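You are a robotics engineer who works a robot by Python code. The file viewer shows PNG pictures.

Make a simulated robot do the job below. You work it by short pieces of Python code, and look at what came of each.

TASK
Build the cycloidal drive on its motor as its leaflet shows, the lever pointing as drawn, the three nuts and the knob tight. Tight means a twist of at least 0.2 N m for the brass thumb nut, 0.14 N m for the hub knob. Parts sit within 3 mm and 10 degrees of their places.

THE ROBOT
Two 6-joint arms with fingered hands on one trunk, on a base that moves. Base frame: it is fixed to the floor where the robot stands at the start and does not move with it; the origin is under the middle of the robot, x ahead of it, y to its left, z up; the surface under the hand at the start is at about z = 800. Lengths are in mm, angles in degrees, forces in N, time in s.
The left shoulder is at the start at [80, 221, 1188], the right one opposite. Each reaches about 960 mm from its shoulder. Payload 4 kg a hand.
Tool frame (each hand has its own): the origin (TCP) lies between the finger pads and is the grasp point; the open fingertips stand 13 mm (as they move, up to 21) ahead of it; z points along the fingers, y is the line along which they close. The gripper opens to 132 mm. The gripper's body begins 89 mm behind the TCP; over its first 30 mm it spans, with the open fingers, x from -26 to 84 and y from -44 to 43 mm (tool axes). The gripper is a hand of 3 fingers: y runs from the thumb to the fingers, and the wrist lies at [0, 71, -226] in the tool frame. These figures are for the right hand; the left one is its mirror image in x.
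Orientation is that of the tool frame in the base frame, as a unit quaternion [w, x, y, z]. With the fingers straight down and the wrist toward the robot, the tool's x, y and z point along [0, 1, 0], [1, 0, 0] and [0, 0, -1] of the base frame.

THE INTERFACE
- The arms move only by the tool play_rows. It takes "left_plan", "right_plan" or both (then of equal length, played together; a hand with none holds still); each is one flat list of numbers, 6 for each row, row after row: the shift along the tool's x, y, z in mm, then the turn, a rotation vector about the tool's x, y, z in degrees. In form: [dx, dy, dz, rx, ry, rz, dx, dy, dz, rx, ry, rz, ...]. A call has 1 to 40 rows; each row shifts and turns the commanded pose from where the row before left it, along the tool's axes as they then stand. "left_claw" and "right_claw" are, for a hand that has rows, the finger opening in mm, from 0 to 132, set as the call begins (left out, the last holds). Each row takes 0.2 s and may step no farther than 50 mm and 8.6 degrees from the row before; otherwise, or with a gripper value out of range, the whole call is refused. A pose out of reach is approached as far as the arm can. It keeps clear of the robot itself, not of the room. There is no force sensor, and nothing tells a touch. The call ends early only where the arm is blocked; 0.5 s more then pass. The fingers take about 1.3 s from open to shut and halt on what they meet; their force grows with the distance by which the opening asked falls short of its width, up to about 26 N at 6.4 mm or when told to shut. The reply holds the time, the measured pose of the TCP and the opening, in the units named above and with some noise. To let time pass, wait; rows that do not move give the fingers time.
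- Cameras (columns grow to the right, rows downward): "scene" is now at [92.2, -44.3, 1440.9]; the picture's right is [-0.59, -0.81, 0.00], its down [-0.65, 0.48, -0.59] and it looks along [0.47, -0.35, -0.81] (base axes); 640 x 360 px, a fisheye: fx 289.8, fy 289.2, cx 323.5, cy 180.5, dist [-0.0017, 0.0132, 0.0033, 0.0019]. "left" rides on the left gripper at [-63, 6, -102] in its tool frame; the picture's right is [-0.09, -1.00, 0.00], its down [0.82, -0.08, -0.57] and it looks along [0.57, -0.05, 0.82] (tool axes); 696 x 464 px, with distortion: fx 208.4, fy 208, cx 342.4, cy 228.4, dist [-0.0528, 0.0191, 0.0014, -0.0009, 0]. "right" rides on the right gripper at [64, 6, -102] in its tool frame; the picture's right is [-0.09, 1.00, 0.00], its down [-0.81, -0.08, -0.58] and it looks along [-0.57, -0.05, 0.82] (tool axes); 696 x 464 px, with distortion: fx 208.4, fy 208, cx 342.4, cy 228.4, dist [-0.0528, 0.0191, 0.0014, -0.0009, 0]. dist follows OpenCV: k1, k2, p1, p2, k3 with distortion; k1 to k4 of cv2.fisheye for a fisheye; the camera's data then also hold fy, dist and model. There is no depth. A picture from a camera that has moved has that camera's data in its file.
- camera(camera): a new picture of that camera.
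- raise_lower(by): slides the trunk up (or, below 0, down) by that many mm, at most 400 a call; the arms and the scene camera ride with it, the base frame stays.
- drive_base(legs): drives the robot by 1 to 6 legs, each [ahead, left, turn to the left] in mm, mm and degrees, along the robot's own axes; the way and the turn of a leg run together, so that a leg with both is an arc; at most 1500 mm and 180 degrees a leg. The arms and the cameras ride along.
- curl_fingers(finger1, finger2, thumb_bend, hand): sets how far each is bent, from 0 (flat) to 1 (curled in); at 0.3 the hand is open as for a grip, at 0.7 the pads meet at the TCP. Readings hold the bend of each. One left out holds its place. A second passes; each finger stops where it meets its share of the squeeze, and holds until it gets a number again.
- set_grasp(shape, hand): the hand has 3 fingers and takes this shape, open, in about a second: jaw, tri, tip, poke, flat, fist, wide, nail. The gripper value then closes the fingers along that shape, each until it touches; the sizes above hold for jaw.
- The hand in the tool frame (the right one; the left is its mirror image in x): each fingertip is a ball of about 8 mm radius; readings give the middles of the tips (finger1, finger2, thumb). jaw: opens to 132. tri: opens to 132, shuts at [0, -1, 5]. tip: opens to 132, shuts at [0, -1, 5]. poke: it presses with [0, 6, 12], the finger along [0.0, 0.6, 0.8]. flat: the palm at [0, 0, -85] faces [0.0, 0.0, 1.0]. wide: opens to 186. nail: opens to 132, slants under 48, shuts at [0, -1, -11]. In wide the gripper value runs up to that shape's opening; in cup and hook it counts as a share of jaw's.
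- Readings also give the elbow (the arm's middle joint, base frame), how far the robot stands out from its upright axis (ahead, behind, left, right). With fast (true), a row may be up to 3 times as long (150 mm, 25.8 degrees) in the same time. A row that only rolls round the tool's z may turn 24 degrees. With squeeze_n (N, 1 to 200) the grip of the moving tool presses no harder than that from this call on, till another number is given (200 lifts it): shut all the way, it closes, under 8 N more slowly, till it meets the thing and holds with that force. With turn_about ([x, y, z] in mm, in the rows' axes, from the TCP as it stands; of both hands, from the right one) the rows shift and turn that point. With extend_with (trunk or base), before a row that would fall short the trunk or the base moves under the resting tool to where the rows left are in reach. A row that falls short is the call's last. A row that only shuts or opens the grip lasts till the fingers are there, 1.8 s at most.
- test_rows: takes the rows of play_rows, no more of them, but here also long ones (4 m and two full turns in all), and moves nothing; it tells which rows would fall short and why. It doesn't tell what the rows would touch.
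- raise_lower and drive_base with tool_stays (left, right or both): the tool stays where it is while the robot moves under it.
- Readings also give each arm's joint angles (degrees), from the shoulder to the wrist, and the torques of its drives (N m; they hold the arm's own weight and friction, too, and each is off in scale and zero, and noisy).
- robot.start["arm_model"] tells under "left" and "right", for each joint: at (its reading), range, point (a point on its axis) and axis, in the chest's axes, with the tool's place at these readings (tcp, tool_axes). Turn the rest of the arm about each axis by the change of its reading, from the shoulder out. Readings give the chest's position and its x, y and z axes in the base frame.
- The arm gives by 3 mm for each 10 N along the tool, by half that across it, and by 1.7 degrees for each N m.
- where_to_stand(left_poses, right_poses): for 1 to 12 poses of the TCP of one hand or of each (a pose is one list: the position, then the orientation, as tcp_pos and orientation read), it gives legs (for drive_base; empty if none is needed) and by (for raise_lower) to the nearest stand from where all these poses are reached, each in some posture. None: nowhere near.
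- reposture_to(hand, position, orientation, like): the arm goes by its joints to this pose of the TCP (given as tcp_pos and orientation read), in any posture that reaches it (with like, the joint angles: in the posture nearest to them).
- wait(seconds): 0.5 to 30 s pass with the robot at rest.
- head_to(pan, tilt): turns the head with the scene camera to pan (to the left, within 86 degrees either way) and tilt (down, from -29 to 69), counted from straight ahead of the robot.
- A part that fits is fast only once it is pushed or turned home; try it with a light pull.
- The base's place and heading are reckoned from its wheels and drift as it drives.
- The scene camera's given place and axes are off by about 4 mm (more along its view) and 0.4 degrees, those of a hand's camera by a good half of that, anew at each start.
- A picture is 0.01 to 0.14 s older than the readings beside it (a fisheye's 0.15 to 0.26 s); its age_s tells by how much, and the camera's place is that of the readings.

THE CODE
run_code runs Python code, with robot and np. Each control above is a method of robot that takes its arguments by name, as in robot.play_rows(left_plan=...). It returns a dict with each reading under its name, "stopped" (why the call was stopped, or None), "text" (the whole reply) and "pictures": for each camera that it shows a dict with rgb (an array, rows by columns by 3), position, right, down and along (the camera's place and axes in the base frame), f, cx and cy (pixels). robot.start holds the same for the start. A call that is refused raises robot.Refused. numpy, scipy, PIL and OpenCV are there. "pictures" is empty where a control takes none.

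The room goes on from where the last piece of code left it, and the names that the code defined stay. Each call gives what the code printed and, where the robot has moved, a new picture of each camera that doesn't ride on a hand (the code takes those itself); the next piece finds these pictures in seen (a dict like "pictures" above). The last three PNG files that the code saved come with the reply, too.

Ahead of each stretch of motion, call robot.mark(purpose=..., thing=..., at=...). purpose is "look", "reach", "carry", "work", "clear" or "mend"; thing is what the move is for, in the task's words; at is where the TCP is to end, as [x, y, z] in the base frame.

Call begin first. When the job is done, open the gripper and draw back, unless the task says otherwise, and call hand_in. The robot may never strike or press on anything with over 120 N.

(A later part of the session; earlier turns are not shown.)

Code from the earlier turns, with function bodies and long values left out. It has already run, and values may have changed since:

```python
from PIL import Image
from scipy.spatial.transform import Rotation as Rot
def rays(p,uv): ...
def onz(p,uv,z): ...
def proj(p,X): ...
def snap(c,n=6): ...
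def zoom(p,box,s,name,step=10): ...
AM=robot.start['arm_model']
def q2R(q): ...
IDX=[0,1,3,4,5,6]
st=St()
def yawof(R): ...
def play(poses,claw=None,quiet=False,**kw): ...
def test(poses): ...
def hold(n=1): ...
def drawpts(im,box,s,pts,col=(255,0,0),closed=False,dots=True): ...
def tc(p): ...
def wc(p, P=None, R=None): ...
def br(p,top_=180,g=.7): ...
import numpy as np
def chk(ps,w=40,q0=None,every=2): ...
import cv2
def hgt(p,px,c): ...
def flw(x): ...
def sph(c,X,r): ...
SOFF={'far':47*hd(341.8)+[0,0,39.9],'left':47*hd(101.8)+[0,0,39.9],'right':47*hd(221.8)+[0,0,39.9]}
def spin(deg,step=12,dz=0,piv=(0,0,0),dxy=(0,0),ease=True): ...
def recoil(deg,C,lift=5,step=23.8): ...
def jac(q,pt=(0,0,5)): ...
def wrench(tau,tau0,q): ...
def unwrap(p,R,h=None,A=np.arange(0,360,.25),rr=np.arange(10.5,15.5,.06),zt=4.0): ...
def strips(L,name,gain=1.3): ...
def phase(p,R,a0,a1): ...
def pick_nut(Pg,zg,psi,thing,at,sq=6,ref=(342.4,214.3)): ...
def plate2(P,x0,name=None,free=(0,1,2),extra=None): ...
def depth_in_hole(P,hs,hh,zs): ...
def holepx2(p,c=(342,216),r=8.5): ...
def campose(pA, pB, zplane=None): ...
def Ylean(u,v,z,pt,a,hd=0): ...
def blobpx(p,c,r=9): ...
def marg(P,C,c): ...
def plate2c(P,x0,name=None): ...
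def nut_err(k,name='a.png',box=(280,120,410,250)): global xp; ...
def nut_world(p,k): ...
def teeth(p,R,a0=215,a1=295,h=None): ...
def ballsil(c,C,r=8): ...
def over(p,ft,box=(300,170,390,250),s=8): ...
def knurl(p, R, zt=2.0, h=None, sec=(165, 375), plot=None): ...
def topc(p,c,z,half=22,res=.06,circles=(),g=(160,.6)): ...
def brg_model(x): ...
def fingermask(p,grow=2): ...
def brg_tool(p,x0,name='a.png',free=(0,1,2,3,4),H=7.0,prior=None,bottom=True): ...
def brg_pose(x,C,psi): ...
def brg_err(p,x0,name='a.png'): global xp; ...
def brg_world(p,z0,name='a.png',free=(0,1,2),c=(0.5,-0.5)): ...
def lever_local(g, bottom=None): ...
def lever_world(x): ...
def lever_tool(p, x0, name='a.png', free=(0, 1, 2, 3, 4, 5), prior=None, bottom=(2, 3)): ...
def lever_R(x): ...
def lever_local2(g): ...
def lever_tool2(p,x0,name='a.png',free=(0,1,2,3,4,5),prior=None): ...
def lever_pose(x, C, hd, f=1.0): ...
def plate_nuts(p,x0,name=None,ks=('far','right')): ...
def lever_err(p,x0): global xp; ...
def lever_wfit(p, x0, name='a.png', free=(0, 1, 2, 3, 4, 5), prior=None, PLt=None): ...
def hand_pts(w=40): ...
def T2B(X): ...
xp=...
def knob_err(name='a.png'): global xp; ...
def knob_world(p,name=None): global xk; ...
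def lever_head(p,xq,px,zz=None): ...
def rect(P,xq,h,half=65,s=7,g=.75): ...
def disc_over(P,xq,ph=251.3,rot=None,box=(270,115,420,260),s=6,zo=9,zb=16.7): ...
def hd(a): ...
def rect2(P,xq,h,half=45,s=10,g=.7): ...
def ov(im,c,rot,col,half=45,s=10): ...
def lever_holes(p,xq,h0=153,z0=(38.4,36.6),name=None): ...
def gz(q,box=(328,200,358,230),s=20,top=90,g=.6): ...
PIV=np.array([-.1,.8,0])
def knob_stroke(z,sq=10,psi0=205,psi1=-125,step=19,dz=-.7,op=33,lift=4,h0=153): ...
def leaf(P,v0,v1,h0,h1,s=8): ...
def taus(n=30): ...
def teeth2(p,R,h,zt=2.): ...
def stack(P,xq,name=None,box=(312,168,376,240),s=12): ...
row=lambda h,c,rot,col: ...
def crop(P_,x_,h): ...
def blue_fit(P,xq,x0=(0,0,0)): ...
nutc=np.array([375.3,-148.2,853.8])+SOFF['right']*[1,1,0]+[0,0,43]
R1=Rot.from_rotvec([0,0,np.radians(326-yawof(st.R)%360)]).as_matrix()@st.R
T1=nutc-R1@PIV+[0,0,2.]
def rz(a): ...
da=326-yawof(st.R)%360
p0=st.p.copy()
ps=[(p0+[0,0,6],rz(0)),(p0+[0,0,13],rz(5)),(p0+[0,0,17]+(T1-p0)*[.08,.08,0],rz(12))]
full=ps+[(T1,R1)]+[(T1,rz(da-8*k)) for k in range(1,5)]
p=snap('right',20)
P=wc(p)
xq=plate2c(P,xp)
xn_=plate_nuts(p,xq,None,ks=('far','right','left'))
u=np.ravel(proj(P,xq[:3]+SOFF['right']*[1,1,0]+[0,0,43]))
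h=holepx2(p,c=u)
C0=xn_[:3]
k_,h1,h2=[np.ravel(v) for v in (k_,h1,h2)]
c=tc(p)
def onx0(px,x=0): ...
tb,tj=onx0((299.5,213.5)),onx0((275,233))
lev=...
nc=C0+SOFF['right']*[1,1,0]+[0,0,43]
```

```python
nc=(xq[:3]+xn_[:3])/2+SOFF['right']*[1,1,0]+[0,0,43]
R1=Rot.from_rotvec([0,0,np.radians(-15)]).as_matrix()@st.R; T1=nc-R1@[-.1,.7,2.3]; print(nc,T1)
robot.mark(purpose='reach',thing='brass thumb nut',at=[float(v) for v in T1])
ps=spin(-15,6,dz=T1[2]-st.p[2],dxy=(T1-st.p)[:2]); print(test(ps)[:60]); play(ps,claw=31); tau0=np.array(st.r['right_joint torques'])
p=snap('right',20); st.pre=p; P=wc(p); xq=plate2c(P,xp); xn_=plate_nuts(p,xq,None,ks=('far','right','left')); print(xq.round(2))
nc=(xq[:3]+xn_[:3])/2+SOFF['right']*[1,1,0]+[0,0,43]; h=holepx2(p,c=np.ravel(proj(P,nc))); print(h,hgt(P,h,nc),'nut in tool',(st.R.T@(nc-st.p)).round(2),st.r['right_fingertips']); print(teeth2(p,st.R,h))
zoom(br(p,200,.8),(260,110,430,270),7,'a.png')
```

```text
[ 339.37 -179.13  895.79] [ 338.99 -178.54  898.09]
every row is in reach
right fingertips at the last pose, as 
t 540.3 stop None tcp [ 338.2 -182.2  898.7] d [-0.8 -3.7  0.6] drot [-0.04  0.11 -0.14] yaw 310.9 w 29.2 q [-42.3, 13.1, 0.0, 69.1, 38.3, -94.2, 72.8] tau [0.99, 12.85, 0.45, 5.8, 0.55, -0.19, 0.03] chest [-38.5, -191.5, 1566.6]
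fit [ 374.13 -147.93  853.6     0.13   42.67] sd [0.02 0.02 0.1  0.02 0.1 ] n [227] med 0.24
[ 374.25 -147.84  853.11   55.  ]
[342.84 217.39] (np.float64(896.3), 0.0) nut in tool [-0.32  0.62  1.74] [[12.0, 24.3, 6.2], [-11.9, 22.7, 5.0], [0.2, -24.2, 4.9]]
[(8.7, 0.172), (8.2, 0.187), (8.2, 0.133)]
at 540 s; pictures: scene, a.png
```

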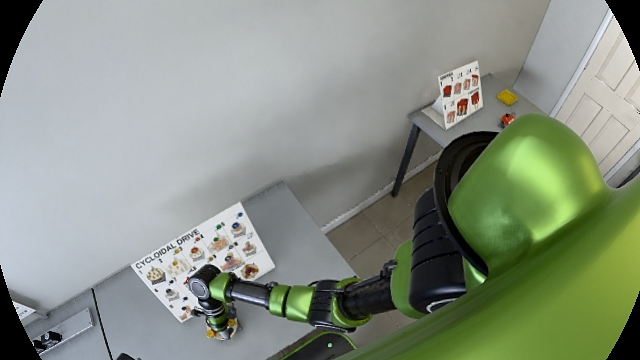

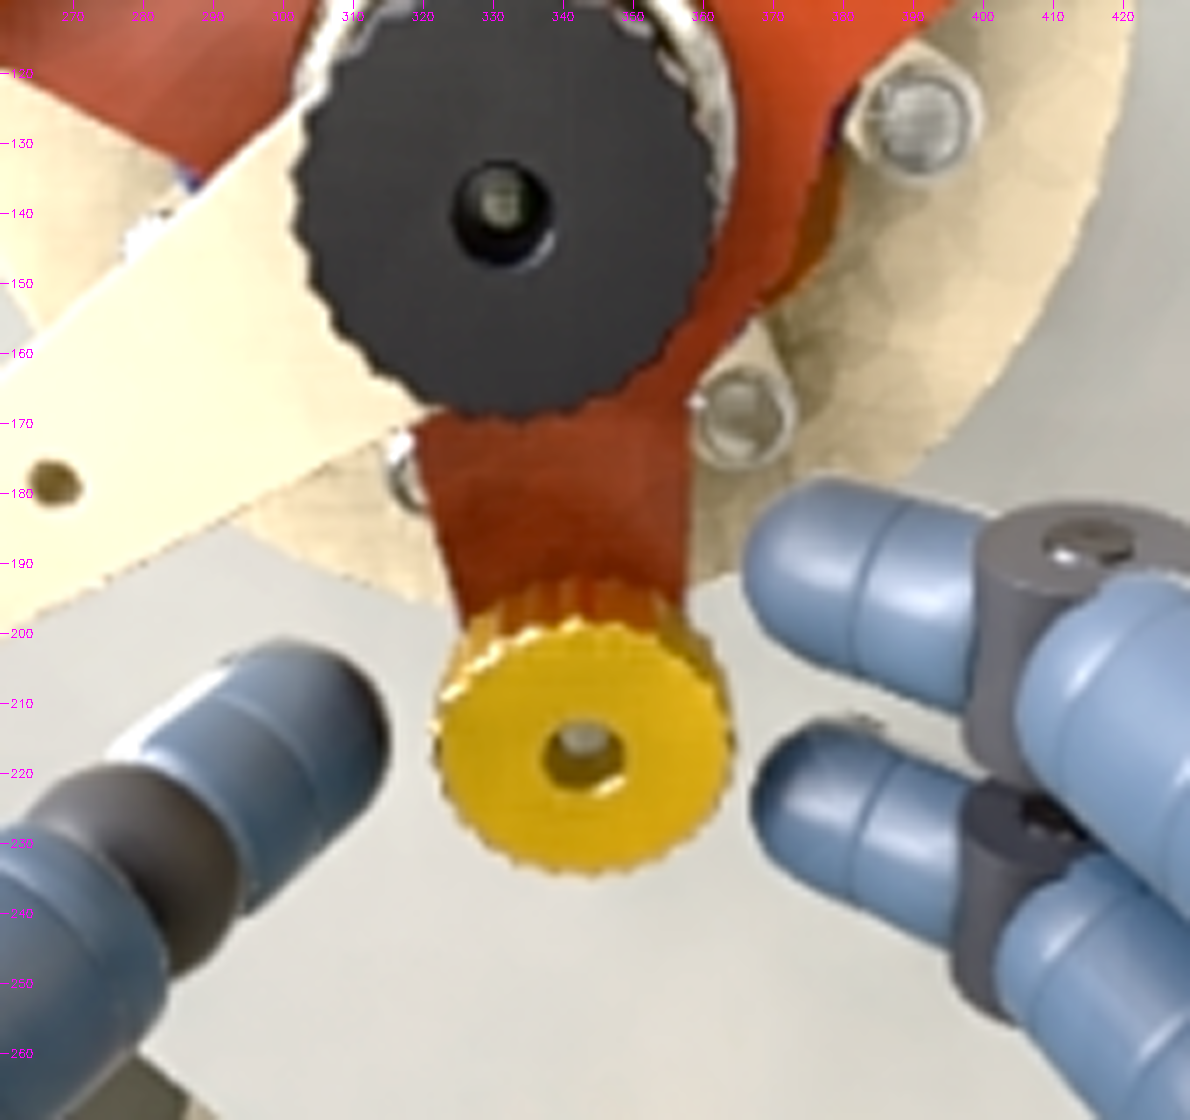

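```python
robot.mark(purpose='work',thing='brass thumb nut',at=[float(v) for v in st.p])
play(hold(1),claw=0,squeeze_n=18); ft=np.array(st.r['right_fingertips']); print(ft.tolist()); pG=snap('right',10)
if ft[0,1]>13.3 and ft[2,1]<-15:
    play(spin(-26,4.5,piv=(-.2,.7,0))); print(st.r['right_fingertips']); tauL=np.array(st.r['right_joint torques'])
    print('wrench',wrench(tauL,[0.75, 12.01, 0.53, 5.82, 0.48, -0.11, 0.0],st.q))
pL=snap('right',20); h=holepx2(pL,c=(343,218)); print(h,teeth2(pL,st.R,h))
Image.fromarray(np.hstack([zoom(br(q,200,.8),(270,120,410,260),6,None) for q in (pG,pL)])).save('a.png')
```

```text
t 541.8 stop None tcp [ 338.2 -180.5  900.4] d [-0.8 -2.   2.3] drot [ 0.11  0.04 -0.4 ] yaw 310.6 w 14.1 q [-42.4, 13.0, 0.0, 69.4, 38.5, -94.1, 72.9] tau [1.94, 12.41, 0.54, 6.0, -0.37, -0.1, 0.07] chest [-37.7, -191.2, 1565.4]
[[11.6, 10.5, 4.5], [-12.0, 15.0, 3.7], [-0.3, -11.9, 2.0]]
[346.1 217.1] [(10.8, 0.165), (10.0, 0.155), (13.9, 0.376)]
at 543 s; pictures: scene, a.png
```

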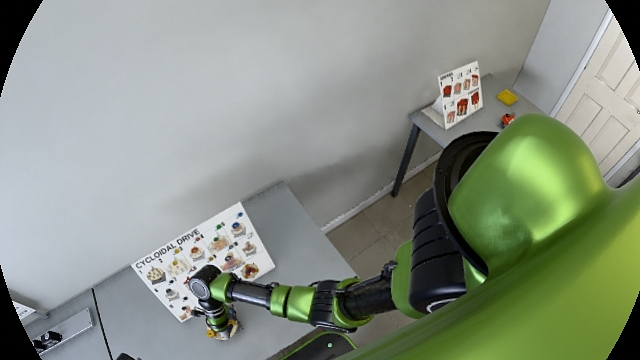

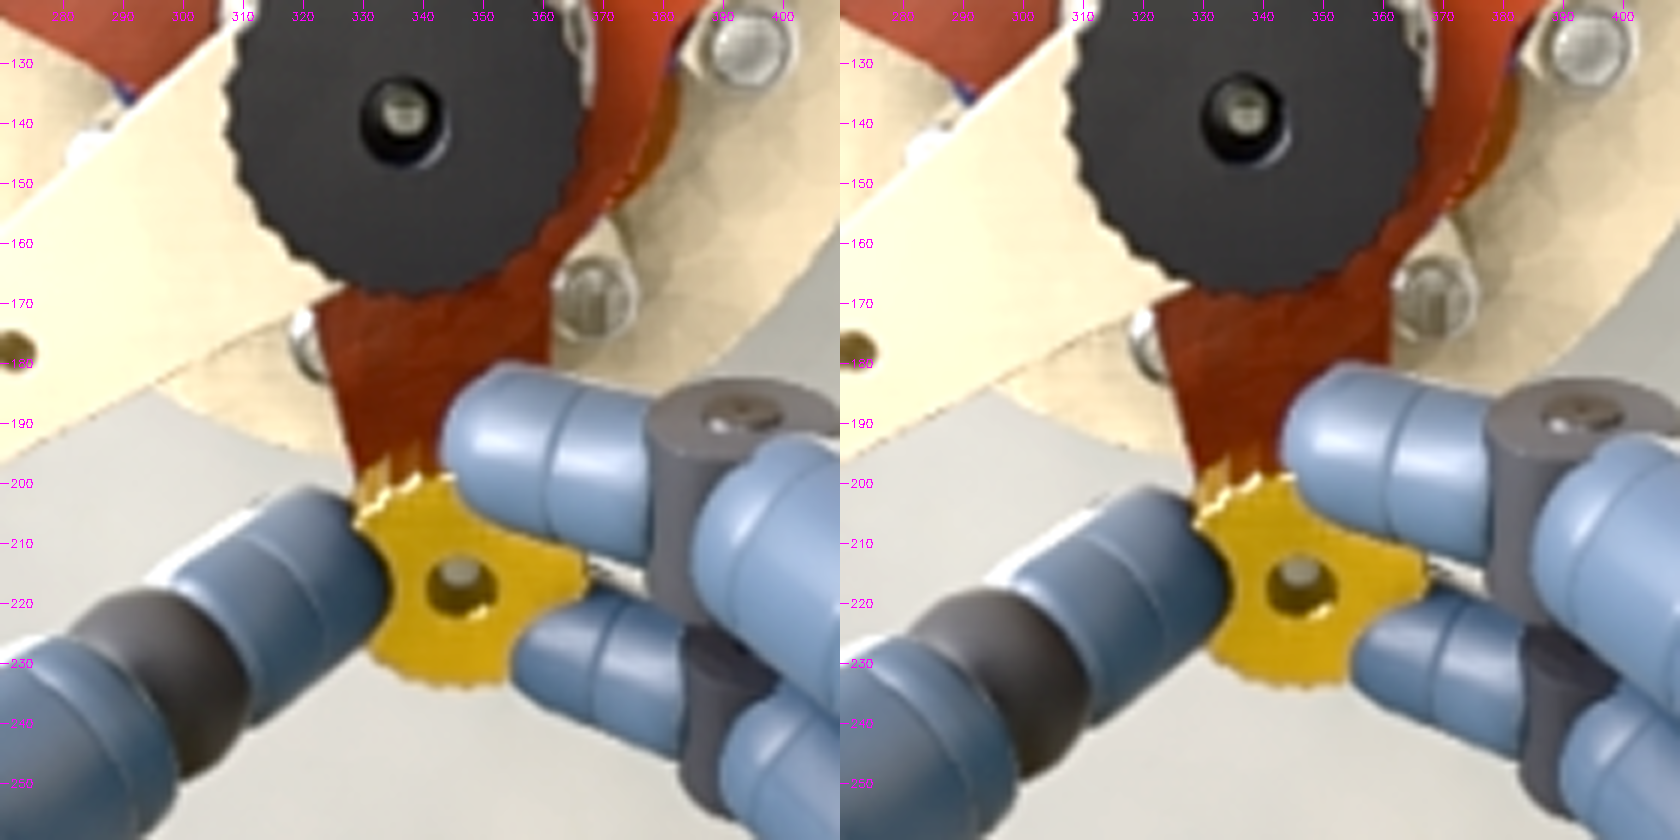

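```python
pL=snap('right',30); P=wc(pL); xq2=plate2c(P,xp); xn2=plate_nuts(pL,xq2,None,ks=('far','left')); print(xq2.round(2),'before',xq.round(2),xn_[:3].round(2)); campose(st.pre,pL)
c=tc(pL); box=(295,170,395,250); s=14; im=zoom(br(pL,200,.8),box,s,None,step=5)
def sil(C,r):
    o=np.array(c['position']); d=np.array(C)-o; d/=np.linalg.norm(d); a=np.cross(d,[0,1,0]); a/=np.linalg.norm(a); b=np.cross(d,a); t=np.linspace(0,2*np.pi,80)[:,None]; return proj(c,C+r*(a*np.cos(t)+b*np.sin(t)))
for f_ in ft: drawpts(im,box,s,sil(f_,8),(255,0,0))
Image.fromarray(im).save('a.png')
c=tc(st.pre); im=zoom(br(st.pre,200,.8),box,s,None,step=5)
for f_ in np.array([[12.0, 24.3, 6.2], [-11.9, 22.7, 5.0], [0.2, -24.2, 4.9]]): drawpts(im,box,s,sil(f_,8),(255,0,0))
Image.fromarray(im).save('b.png')
```

```text
fit [ 375.09 -149.8   851.88    0.2    43.34] sd [0.02 0.02 0.09 0.03 0.1 ] n [173] med 0.25
[ 375.   -149.83  852.26   55.  ] before [ 374.25 -147.84  853.11   55.  ] [ 374.13 -147.93  853.6 ]
272 feat; shift [-1.2   1.89  0.63] turn [ 0.12 -0.27 -0.02] rms 0.13
at 546 s; pictures: a.png, b.png
```

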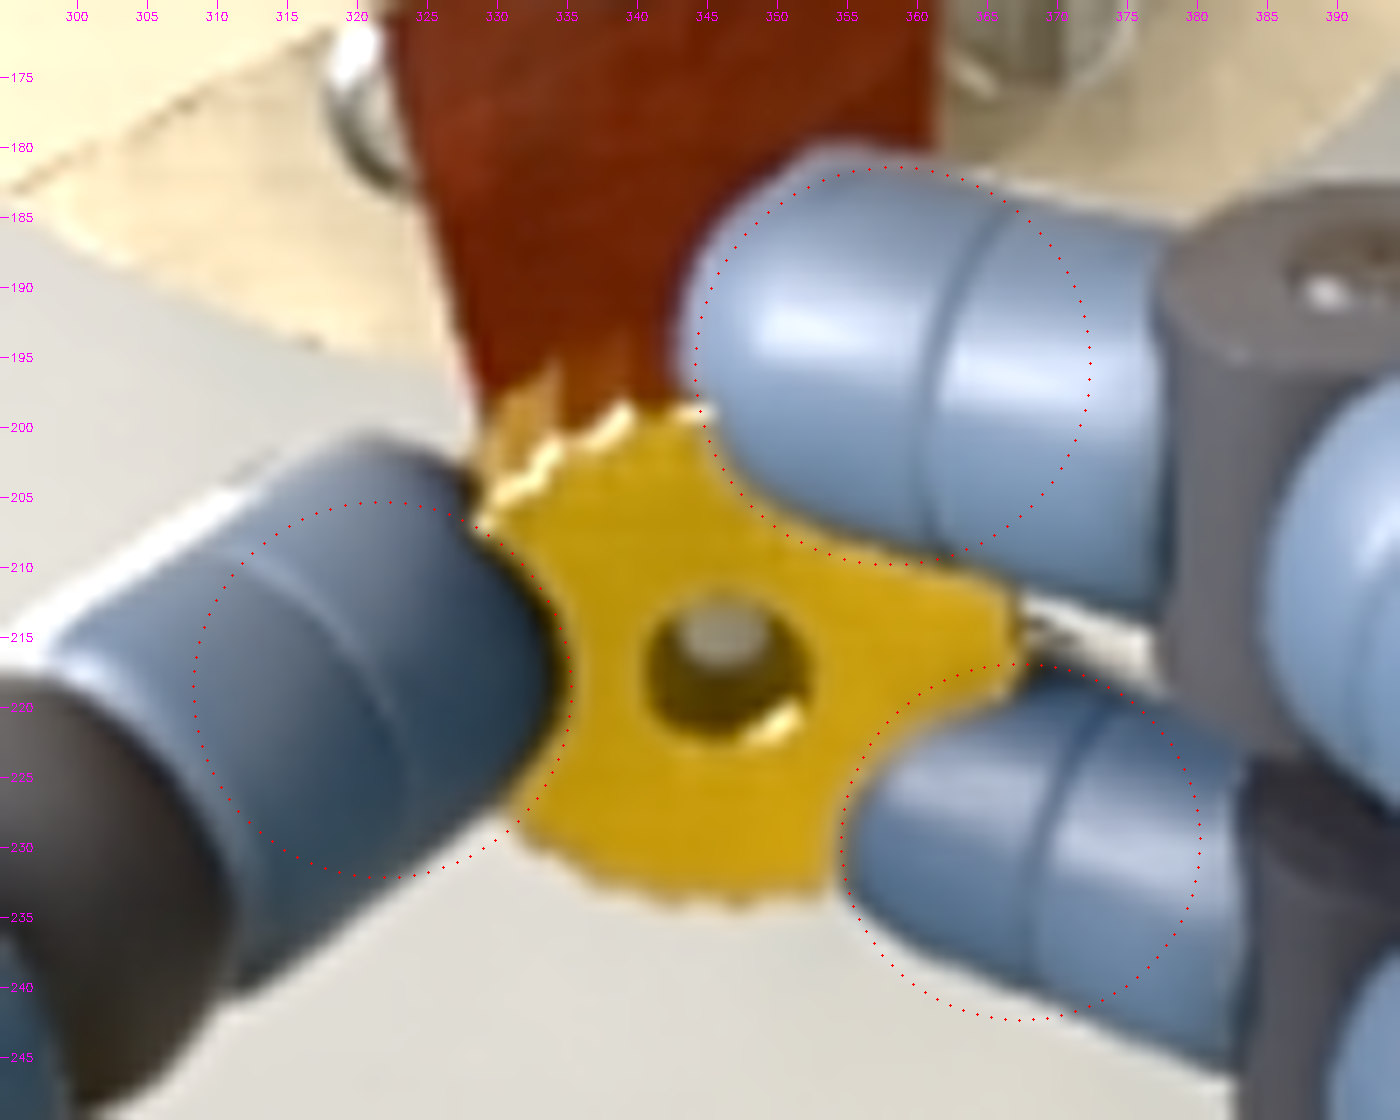

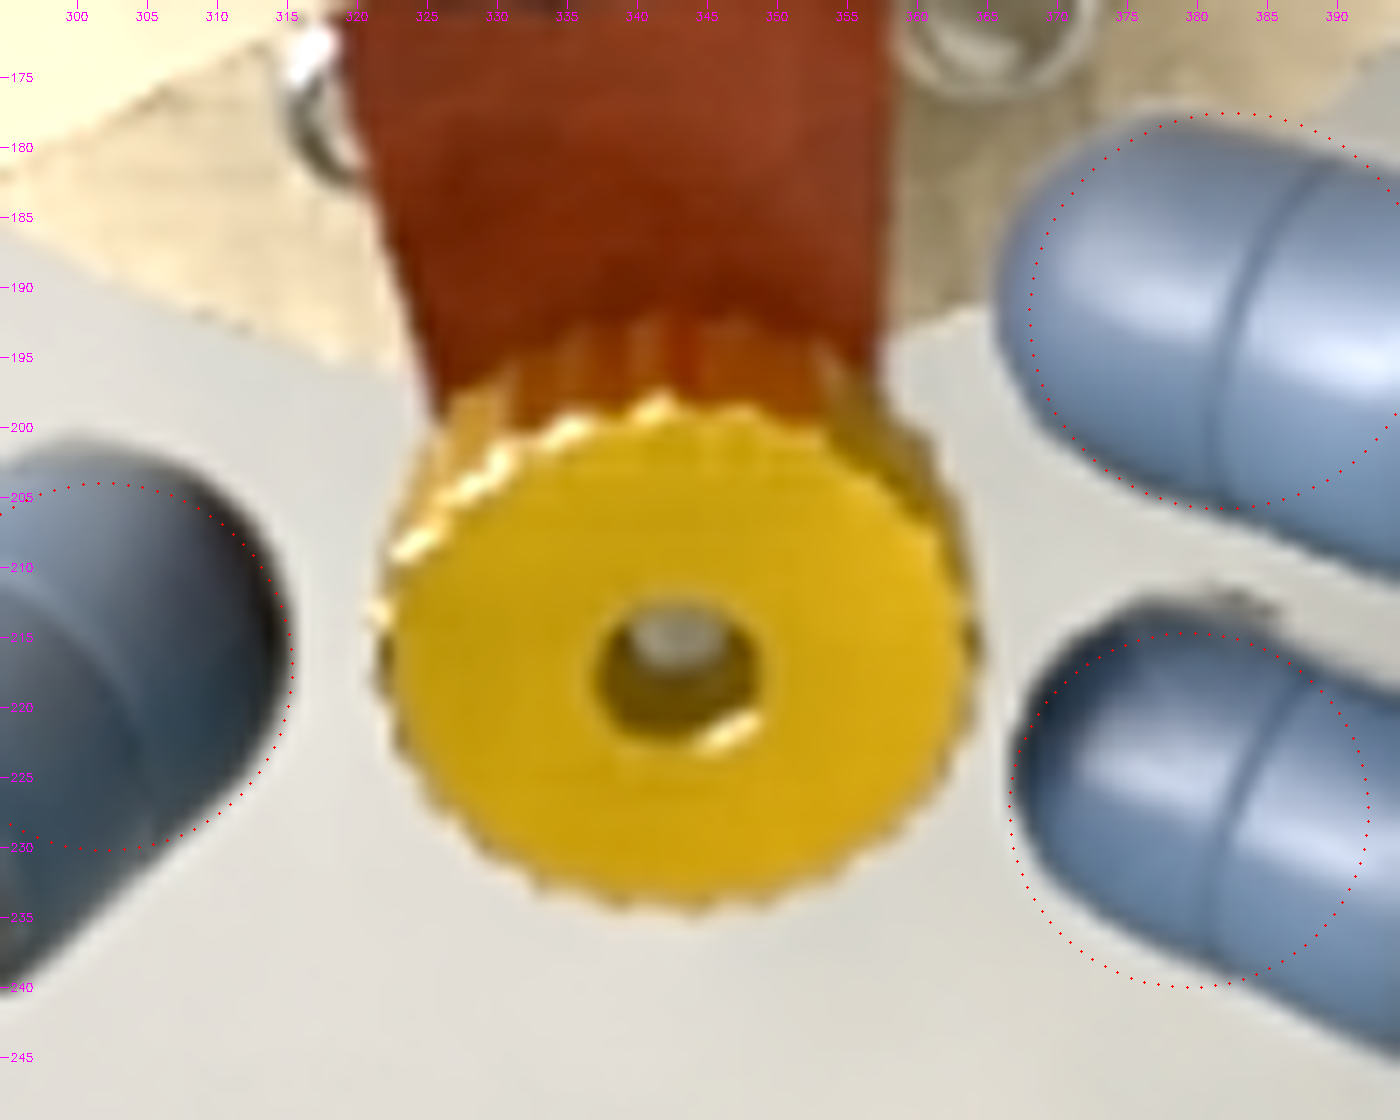

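```python
import linecache,re
ks=sorted([k for k in linecache.cache if re.fullmatch(r'code\d+',k)],key=lambda k:int(k[4:])); print(len(ks),ks[:2],ks[-2:])
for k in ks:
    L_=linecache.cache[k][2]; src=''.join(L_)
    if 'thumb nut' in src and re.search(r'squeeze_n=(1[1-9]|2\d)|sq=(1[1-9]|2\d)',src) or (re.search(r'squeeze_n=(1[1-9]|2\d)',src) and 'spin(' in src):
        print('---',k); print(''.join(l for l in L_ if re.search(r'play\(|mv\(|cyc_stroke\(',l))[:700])
```

```text
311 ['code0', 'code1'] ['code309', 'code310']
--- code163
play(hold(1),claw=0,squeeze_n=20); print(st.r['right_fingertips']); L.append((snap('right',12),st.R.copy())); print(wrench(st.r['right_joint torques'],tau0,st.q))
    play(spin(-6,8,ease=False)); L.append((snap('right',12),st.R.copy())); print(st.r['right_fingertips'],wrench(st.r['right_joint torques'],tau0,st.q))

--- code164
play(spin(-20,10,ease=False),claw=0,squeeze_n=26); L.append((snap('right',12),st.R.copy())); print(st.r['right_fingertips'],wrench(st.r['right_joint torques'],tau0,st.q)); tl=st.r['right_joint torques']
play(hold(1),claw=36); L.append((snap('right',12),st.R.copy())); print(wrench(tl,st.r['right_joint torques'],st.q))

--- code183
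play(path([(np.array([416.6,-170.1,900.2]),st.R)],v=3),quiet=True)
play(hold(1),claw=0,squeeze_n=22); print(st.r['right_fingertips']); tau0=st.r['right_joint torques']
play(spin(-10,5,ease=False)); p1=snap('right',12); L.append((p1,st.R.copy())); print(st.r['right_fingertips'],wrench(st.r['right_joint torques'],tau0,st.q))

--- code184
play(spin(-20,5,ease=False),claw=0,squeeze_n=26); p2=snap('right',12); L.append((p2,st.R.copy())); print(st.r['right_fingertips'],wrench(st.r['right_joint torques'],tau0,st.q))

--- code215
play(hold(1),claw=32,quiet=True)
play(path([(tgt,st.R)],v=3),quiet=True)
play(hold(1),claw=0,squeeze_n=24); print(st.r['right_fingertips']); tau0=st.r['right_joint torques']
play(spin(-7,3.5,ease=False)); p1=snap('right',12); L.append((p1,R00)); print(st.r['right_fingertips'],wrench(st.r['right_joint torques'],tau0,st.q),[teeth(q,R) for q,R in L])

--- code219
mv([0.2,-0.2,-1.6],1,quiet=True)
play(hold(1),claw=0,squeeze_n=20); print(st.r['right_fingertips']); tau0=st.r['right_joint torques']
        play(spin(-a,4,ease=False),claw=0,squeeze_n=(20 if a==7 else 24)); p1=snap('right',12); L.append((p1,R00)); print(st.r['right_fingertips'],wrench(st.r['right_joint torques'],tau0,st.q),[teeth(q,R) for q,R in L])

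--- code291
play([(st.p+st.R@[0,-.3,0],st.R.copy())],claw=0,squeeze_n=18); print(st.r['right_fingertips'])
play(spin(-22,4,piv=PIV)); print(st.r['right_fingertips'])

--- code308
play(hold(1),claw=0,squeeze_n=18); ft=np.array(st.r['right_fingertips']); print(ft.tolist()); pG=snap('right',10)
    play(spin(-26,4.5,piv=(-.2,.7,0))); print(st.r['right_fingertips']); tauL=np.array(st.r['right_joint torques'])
at 546 s; pictures: none, as the robot has not moved
```

```python
play(spin(-13,4.5,piv=(-.2,.7,0))); print(st.r['right_fingertips']); tauL=np.array(st.r['right_joint torques'])
print('wrench',wrench(tauL,[0.82, 12.45, 0.48, 5.8, 0.5, -0.15, 0.0],st.q))
pL=snap('right',16); h=holepx2(pL,c=(345,218)); print(h,teeth2(pL,st.R,h))
zoom(br(pL,200,.8),(250,120,410,260),7,'a.png')
```

```text
t 549.0 stop None tcp [ 339.2 -181.3  899.5] d [ 0.1 -2.8  1.4] drot [0.08 0.14 0.24] yaw 298.2 w 13.3 q [-42.1, 10.6, 0.0, 72.7, 40.1, -87.2, 82.8] tau [2.48, 10.52, 0.51, 5.46, -0.23, -0.23, 0.24] chest [-37.7, -191.2, 1565.4]
[[12.1, 10.0, 4.2], [-12.0, 15.0, 3.7], [-0.3, -11.9, 2.0]]
wrench [-2.71 -5.19  0.78  0.37 -0.74 -0.42]
[346.15 216.66] [(14.7, 0.198), (14.0, 0.149), (1.2, 0.403)]
at 549 s; pictures: scene, a.png
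```

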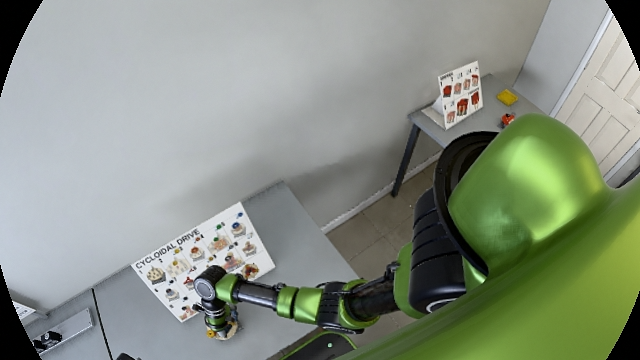

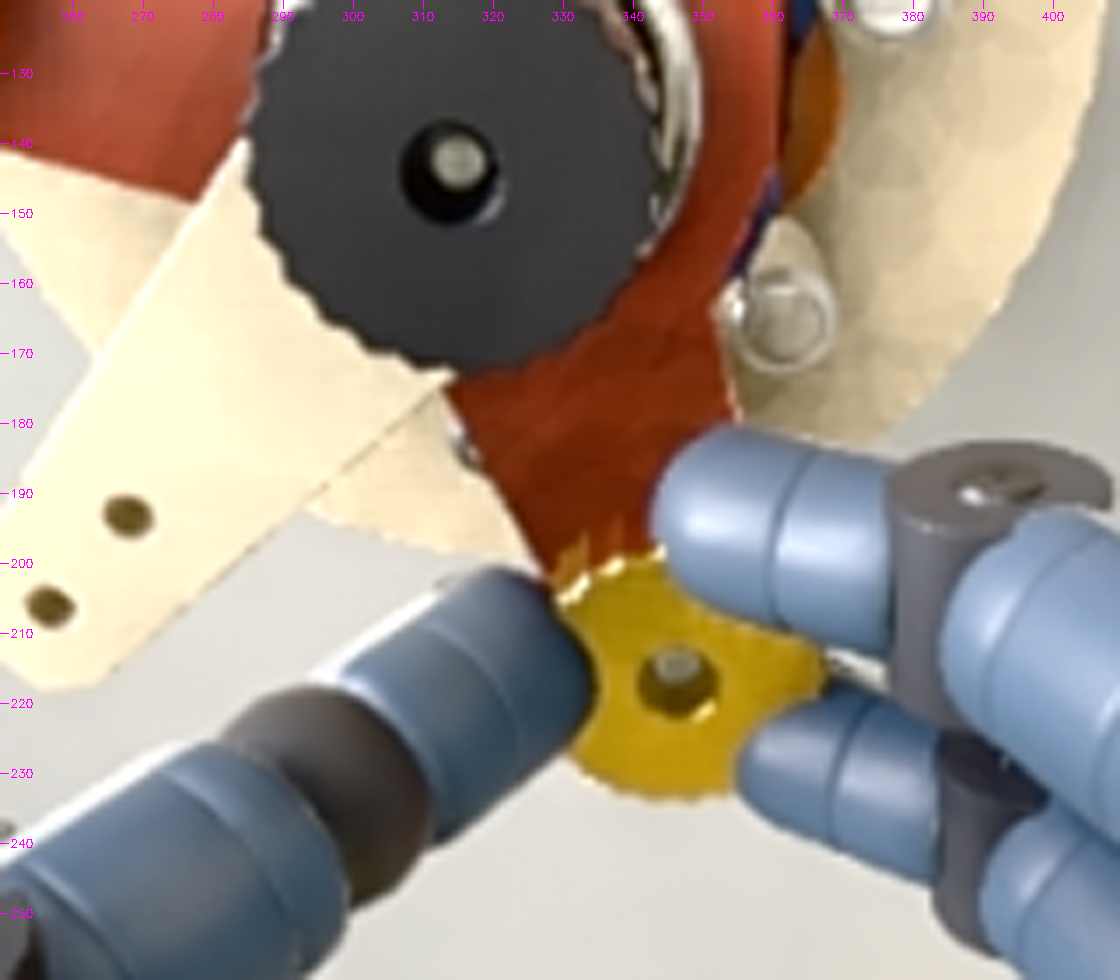

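```python
play(spin(-7,3.5,piv=(-.2,.7,0))); print(st.r['right_fingertips']); tauL=np.array(st.r['right_joint torques'])
pL2=snap('right',16); h=holepx2(pL2,c=(345,218)); print(h,teeth2(pL2,st.R,h))
play(hold(1),claw=28); print(st.r['right_fingertips']); print('wrench',wrench(tauL,st.r['right_joint torques'],st.q))
pO=snap('right',16); h=holepx2(pO,c=(343,218)); print(h,teeth2(pO,st.R,h)); campose(pO,pL2)
Image.fromarray(np.hstack([zoom(br(q,200,.8),(240,120,400,260),5,None) for q in (pL2,pO)])).save('a.png')
```

```text
t 552.5 stop None tcp [ 339.7 -181.4  899.5] d [ 0.5 -2.9  1.4] drot [-0.23 -0.04  0.09] yaw 291.1 w 13.2 q [-42.2, 9.0, 0.0, 74.8, 40.1, -82.8, 88.7] tau [1.99, 9.7, 0.35, 5.47, -0.46, -0.39, 0.3] chest [-37.4, -190.9, 1565.4]
[[12.1, 10.0, 4.2], [-12.0, 15.0, 3.7], [-0.4, -12.3, 2.5]]
[345.93 215.97] [(8.0, 0.266), (8.8, 0.19), (8.6, 0.632)]
t 554.7 stop None tcp [ 338.1 -182.9  899.9] d [-1.1 -4.4  1.8] drot [-0.23 -0.04 -0.27] yaw 290.7 w 28.2 q [-42.1, 8.8, 0.0, 75.0, 40.0, -82.8, 88.9] tau [0.52, 11.86, 0.49, 5.82, 0.52, -0.06, -0.02] chest [-36.5, -192.0, 1564.8]
[[12.1, 21.8, 5.4], [-12.0, 21.7, 4.8], [0.4, -23.0, 3.7]]
wrench [-3.54 -5.31  1.78 -0.01 -0.78 -0.38]
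[342.4  214.64] [(8.7, 0.186), (10.2, 0.216), (7.2, 0.199)]
279 feat; shift [0.81 2.47 0.59] turn [ 0.04 -0.09  0.24] rms 0.36
at 555 s; pictures: scene, a.png
```

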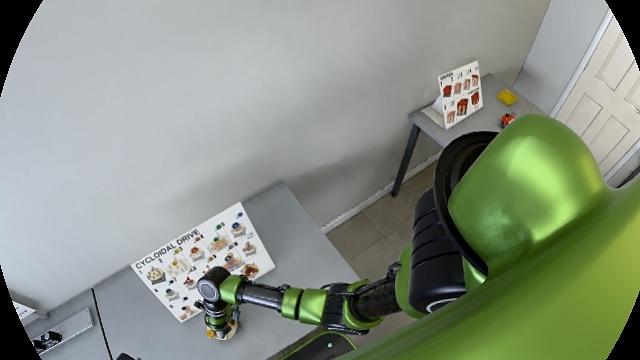

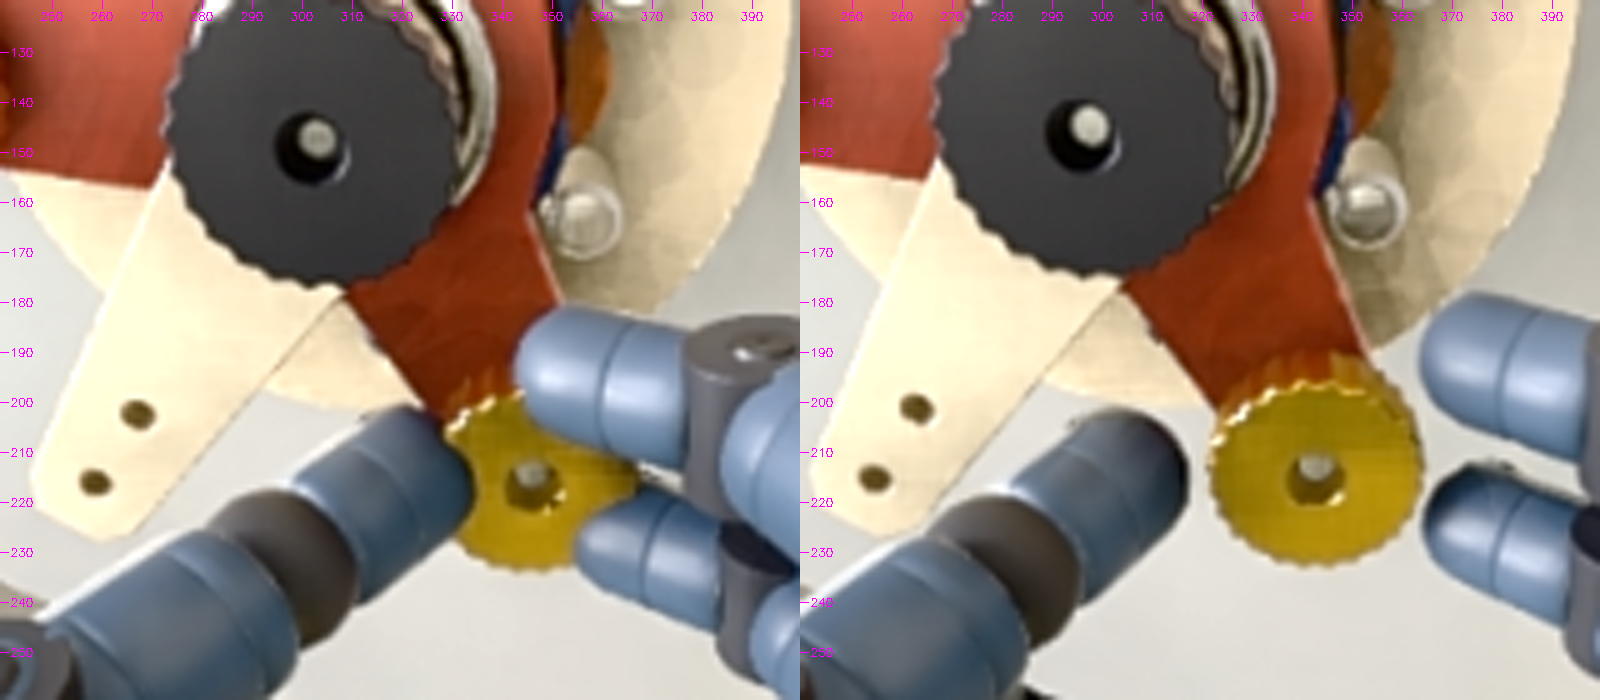

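```python
Rk_=lambda a: Rot.from_rotvec([0,0,np.radians(a)]).as_matrix()@st.R
SEQ=[('open',st.pre,Rk_(20),(342.84,217.39)),('closed',pG,Rk_(20),(346.1,217.1)),('-13',pL,Rk_(7),(346.15,216.66)),('-20',pL2,st.R,(345.93,215.97)),('open',pO,st.R,(342.4,214.64))]
A=np.arange(0,360,.2); rr=np.arange(9.5,16,.05); ims=[]
for nm,q_,R_,h_ in SEQ:
    im=unwrap(q_,R_,np.array(h_)-[0,.3],A,rr,2.); im=np.ascontiguousarray(np.clip(255*(np.clip(im,0,255)/210)**.9,0,255).astype(np.uint8)); cv2.putText(im,nm,(5,18),0,.6,(255,0,255),2)
    for a in range(0,360,15): cv2.line(im,(a*5,110),(a*5,130),(255,0,255),1)
    ims.append(im)
Image.fromarray(np.vstack(ims)).save('a.png')
Image.fromarray(np.vstack([cv2.resize(i[:,800:1350],None,fx=3,fy=1.7,interpolation=cv2.INTER_CUBIC) for i in ims])).save('b.png')
```

```text
at 555 s; pictures: a.png, b.png
```

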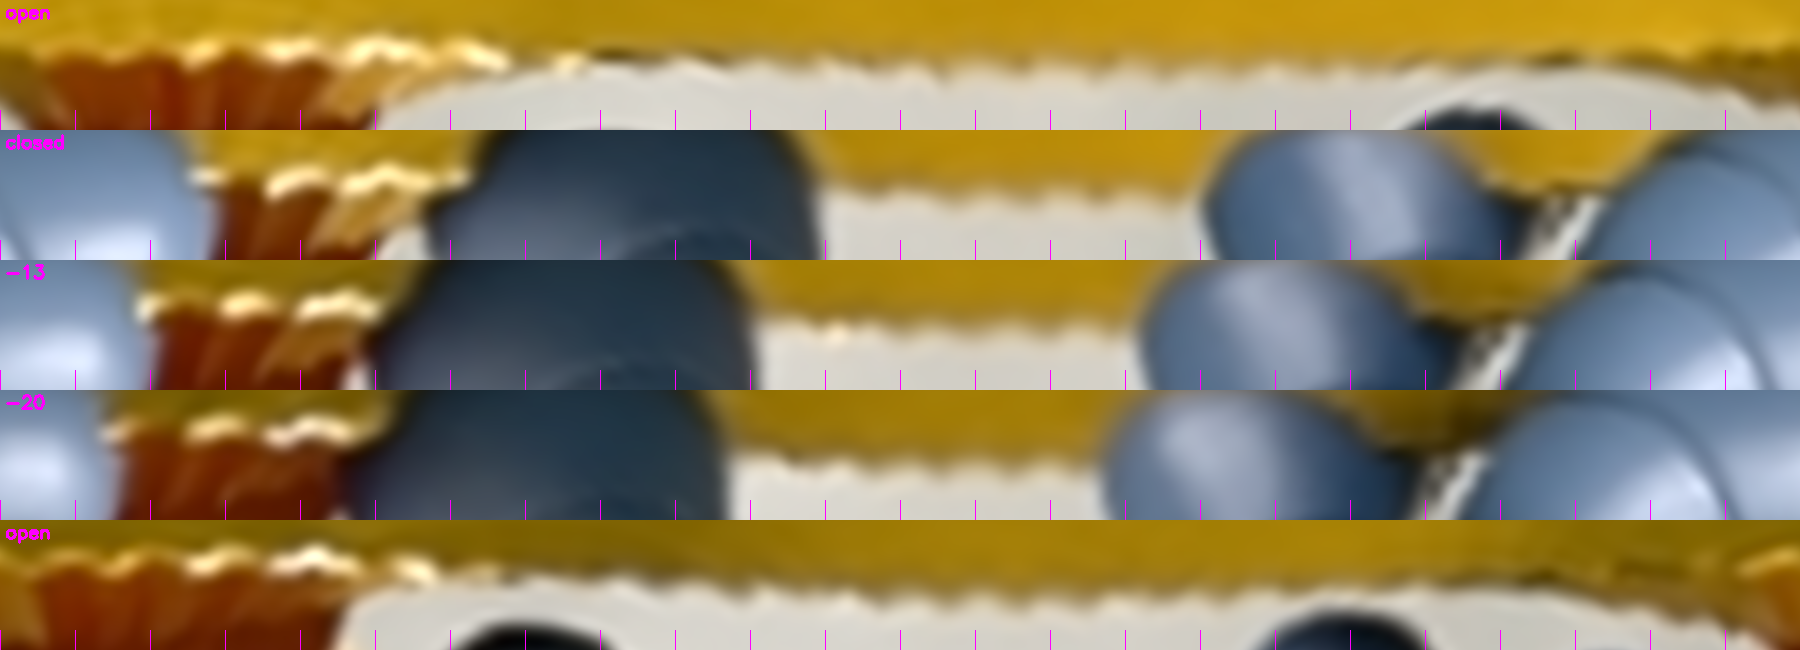

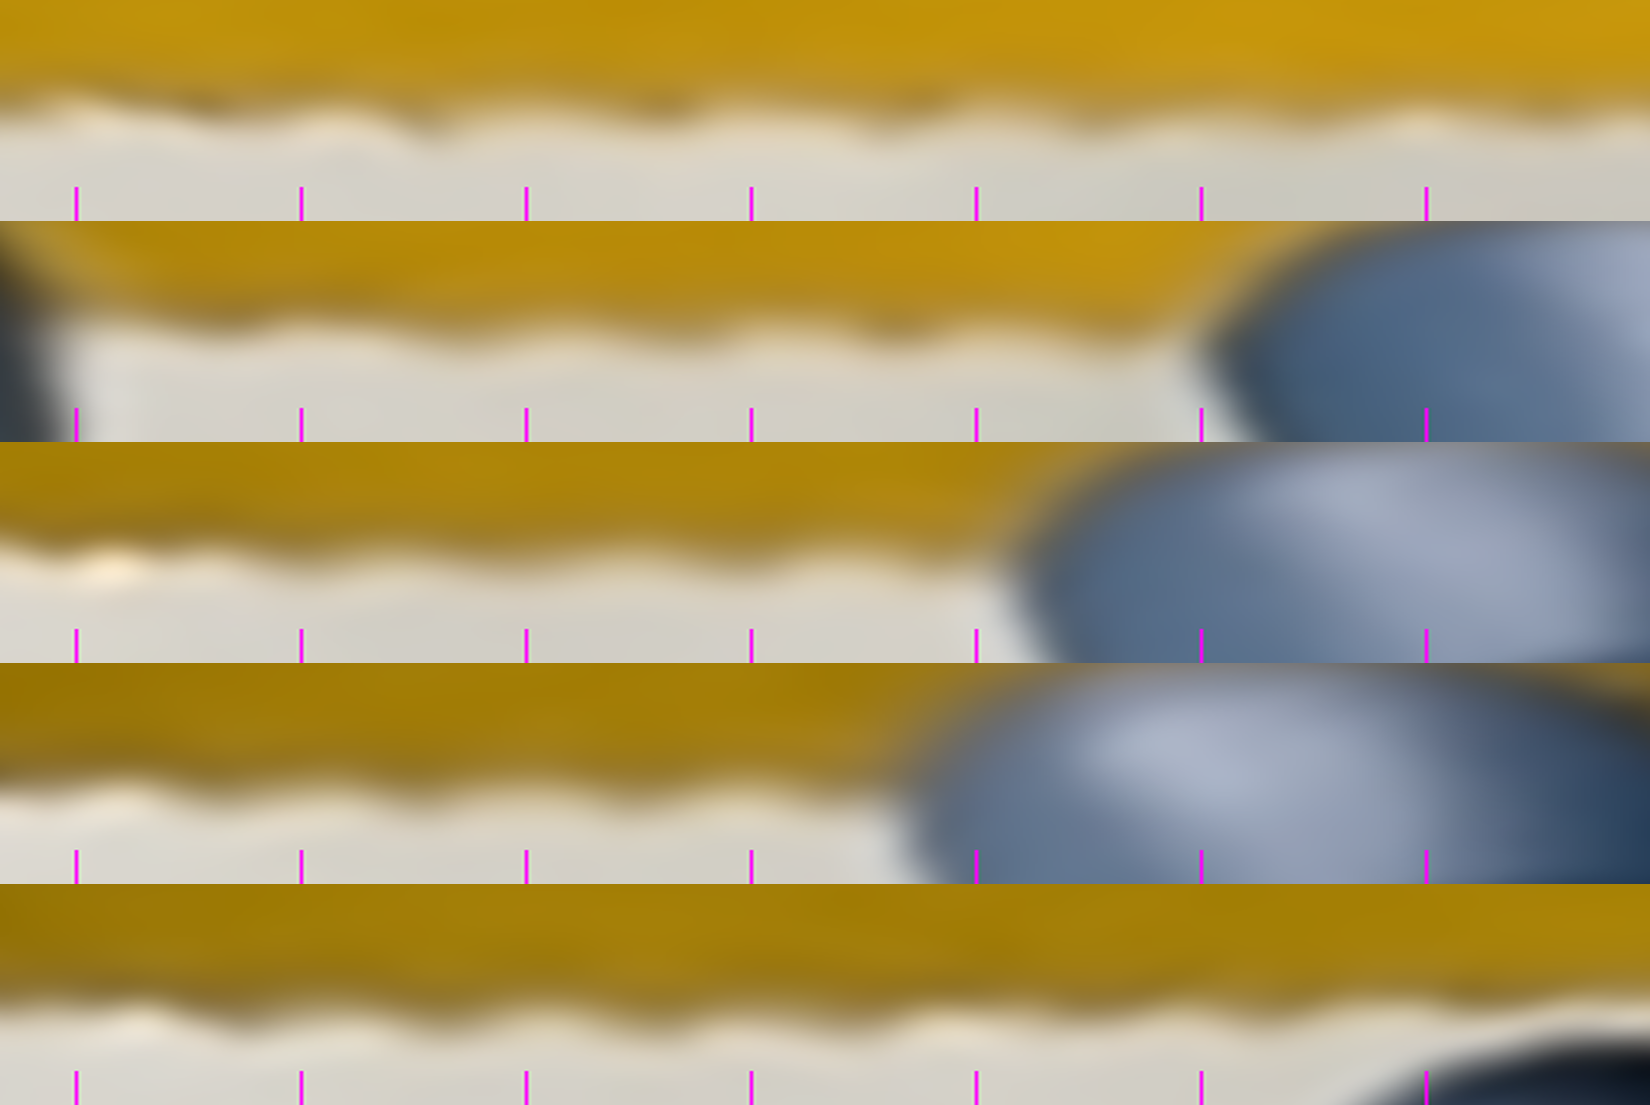

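```python
print(IDX); print({k:AM[k] for k in AM} if len(str(AM))<1500 else str(AM)[:1500])
def wfit(i,j,sm=.15,pr=True):
    a_,b_=st.log[i],st.log[j]; q=np.array(a_['right_joint angles']); J=jac(q); dt=(np.array(a_['right_joint torques'])-np.array(b_['right_joint torques']))[IDX]
    sg=np.sqrt(np.array([.3,.7,.4,.1,.15,.05])**2+(.08*dt)**2); A_=np.vstack([J.T/sg[:,None],np.diag([0,0,0,1/sm,1/sm,0])]); y=np.r_[dt/sg,np.zeros(6)]
    w=np.linalg.lstsq(A_,y,rcond=None)[0]; Cv=np.linalg.inv(A_.T@A_); Q=q2R(a_['right_orientation'])
    if pr: print(i,j,'F tool',(Q.T@w[:3]).round(1),'Mz',round(w[5],2),'+-',round(np.sqrt(Cv[5,5]),2),'res',(A_@w-y)[:6].round(1),'dyaw',round(yawof(Q)-yawof(q2R(b_['right_orientation'])),2))
    return w
n=len(st.log)
for i in range(n-26,n): l_=st.log[i]; print(i,l_['t'],round(yawof(q2R(l_['right_orientation'])),1),l_['right_width'],l_['right_joint torques'])
for i,j in ((122,123),(128,129),(144,145),(150,151),(178,179),(182,183),(187,188),(n-2,n-1),(120,123),(140,145),(142,145)): wfit(i,j)
```

```text
[0, 1, 3, 4, 5, 6]
{'left': {'at': [33.17, -23.41, 0.0, 123.5, -27.52, -106.16, -32.35], 'range': [[-107.0, 107.0], [-66.0, 124.0], [0.0, 0.0], [2.0, 147.0], [-164.0, 164.0], [-115.0, 115.0], [-172.0, 172.0]], 'point': [[77.9, 221.6, 103.7], [78.1, 221.5, 0.1], [40.8, 197.0, -103.2], [-16.9, 158.8, -359.2], [78.9, 221.4, -377.3], [270.5, 346.7, -336.3], [246.2, 367.9, -398.4]], 'axis': [[-0.0016, 0.0006, 1.0], [0.5472, -0.837, 0.0014], [0.0, 0.0, 0.0], [0.5472, -0.837, 0.0014], [-0.8238, -0.5388, -0.1762], [0.5538, -0.6983, -0.4536], [0.3459, -0.3026, 0.8881]], 'slides': [False, False, False, False, False, False, False], 'tcp': [280.0, 428.6, -557.9], 'tool_axes': [[-0.0625, 0.937, 0.3436], [0.9395, -0.0609, 0.3371], [0.3368, 0.3439, -0.8765]]},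 'right': {'at': [28.04, 79.77, 0.0, 127.26, 19.55, 115.07, -13.6], 'range': [[-107.0, 107.0], [-66.0, 124.0], [0.0, 0.0], [2.0, 147.0], [-164.0, 164.0], [-115.0, 115.0], [-172.0, 172.0]], 'point': [[77.9, -220.1, 104.0], [78.1, -220.1, 0.4], [175.8, -272.2, -19.4], [409.8, -396.8, -28.2], [395.5, -389.2, 86.5], [301.9, -339.4, 293.5], [256.9, -339.5, 239.8]], 'axis': [[0.0016, -0.0006, -1.0], [-0.4701, -0.8826, -0.0002], [0.0, 0.0, 0.0], [-0.4701, -0.8826, -0.0002], [-0.4026, 0.2142, 0.89], [-0.1803, -0.9717, 0.1523], [-0.6423, -0.001, -0.7665]], 'slides': [False, False, False, False, False, False, False], 'tcp': [231.3, -339.7, 67.8], 'tool_axes': [[0.0001, 1.0, -0.0014], [1.0, -0.0001, 0.0006], [0.0006, -0.0014, -1.0]]}}
231 482.0 234.5 18.7 [0.92, 11.77, 0.33, 6.63, -0.15, 0.78, -0.13]
232 485.9 204.7 33.3 [0.23, 11.89, 0.49, 6.09, -0.21, 0.44, 0.03]
233 491.9 234.7 18.6 [1.23, 11.21, 0.38, 6.85, 0.22, 0.29, -0.04]
234 495.6 204.8 33.2 [1.15, 10.71, 0.42, 6.55, -0.04, 0.5, -0.02]
235 500.9 234.8 18.3 [0.82, 11.82, 0.59, 7.44, -0.02, 0.58, -0.06]
236 504.9 204.5 32.6 [1.33, 11.68, 0.61, 6.57, -0.19, 0.45, -0.05]
237 509.8 234.7 18.1 [0.84, 10.78, 0.27, 6.54, -0.11, 0.32, -0.01]
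238 513.7 204.7 34.4 [0.41, 11.65, 0.54, 6.4, -0.13, 0.31, 0.01]
239 518.9 234.8 16.5 [-3.74, 9.61, 0.39, 5.32, 2.34, -0.75, 1.12]
240 520.5 235.0 35.1 [0.45, 11.25, 0.58, 6.58, 0.11, 0.32, -0.05]
241 522.2 270.7 32.6 [0.86, 13.24, 0.33, 6.01, 0.5, 0.05, -0.01]
242 523.8 270.8 18.8 [0.71, 13.5, 0.47, 6.05, 0.44, 0.07, -0.01]
243 525.7 249.0 18.3 [-0.58, 11.06, 0.29, 6.69, 0.63, -0.08, 0.29]
244 526.9 237.4 18.3 [-1.13, 10.38, 0.51, 6.54, 0.87, -0.07, 0.48]
245 528.4 255.6 17.1 [0.48, 11.45, 0.42, 5.86, 0.58, -0.26, 0.1]
246 529.3 261.7 17.3 [0.57, 11.22, 0.46, 4.84, 0.49, -0.28, 0.03]
247 530.8 261.7 33.5 [0.81, 13.09, 0.5, 6.0, 0.36, 0.15, -0.01]
248 533.0 261.7 16.9 [0.54, 11.79, 0.48, 5.8, 0.35, -0.04, 0.04]
249 534.1 268.2 16.7 [0.71, 12.94, 0.58, 5.56, 0.61, -0.02, 0.0]
250 535.4 268.3 32.5 [0.6, 12.89, 0.44, 6.25, 0.42, 0.06, 0.0]
251 538.9 325.8 32.6 [0.98, 13.94, 0.31, 5.3, 0.4, -0.23, -0.01]
252 540.3 310.9 29.2 [0.99, 12.85, 0.45, 5.8, 0.55, -0.19, 0.03]
253 541.8 310.6 14.1 [1.94, 12.41, 0.54, 6.0, -0.37, -0.1, 0.07]
254 549.0 298.2 13.3 [2.48, 10.52, 0.51, 5.46, -0.23, -0.23, 0.24]
255 552.5 291.1 13.2 [1.99, 9.7, 0.35, 5.47, -0.46, -0.39, 0.3]
256 554.7 290.7 28.2 [0.52, 11.86, 0.49, 5.82, 0.52, -0.06, -0.02]
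122 123 F tool [-7.8  0.2  0.3] Mz -0.21 +- 0.14 res [ 1.1  0.4 -0.3  1.  -0.2 -0.3] dyaw 0.47
128 129 F tool [-5.5  3.3 -4.5] Mz -0.36 +- 0.11 res [-1.   0.4 -0.3 -0.4  0.1  0.3] dyaw 0.41
144 145 F tool [-10.6   0.3   9.2] Mz -0.15 +- 0.15 res [ 1.5  0.9 -0.7  1.1 -0.4 -0.3] dyaw 0.36
150 151 F tool [-5.2 -0.1 -0.7] Mz -0.21 +- 0.1 res [-0.7 -0.5  0.5 -0.3 -0.1  0.2] dyaw 0.26
178 179 F tool [-2.6  4.1 -0.6] Mz -0.17 +- 0.09 res [-0.6  0.3 -0.  -0.4  0.1  0.2] dyaw 0.0
182 183 F tool [-1.6  3.6  0.3] Mz -0.22 +- 0.09 res [-0.4  0.8 -0.5 -0.2 -0.1  0.1] dyaw 0.36
187 188 F tool [-7.4  2.5  2.8] Mz -0.08 +- 0.11 res [-0.8  1.1 -0.2 -0.6 -0.   0.4] dyaw -0.0
255 256 F tool [-2.3  4.  -0.2] Mz -0.16 +- 0.09 res [ 0.5  0.8 -0.8  0.4 -0.3 -0.1] dyaw 0.36
120 123 F tool [-0.3  1.7 -1.2] Mz -0.1 +- 0.1 res [ 0.6  0.5 -0.3  0.6 -0.2 -0.1] dyaw 0.11
140 145 F tool [-0.9  1.5 -2.8] Mz -0.04 +- 0.09 res [ 1.2  0.1 -0.4  1.1 -0.2 -0.3] dyaw 0.25
142 145 F tool [ 0.4  4.1 -2.4] Mz -0.06 +- 0.1 res [ 1.   1.2 -0.9  0.9 -0.5 -0.2] dyaw -0.11
at 555 s; pictures: none, as the robot has not moved
```

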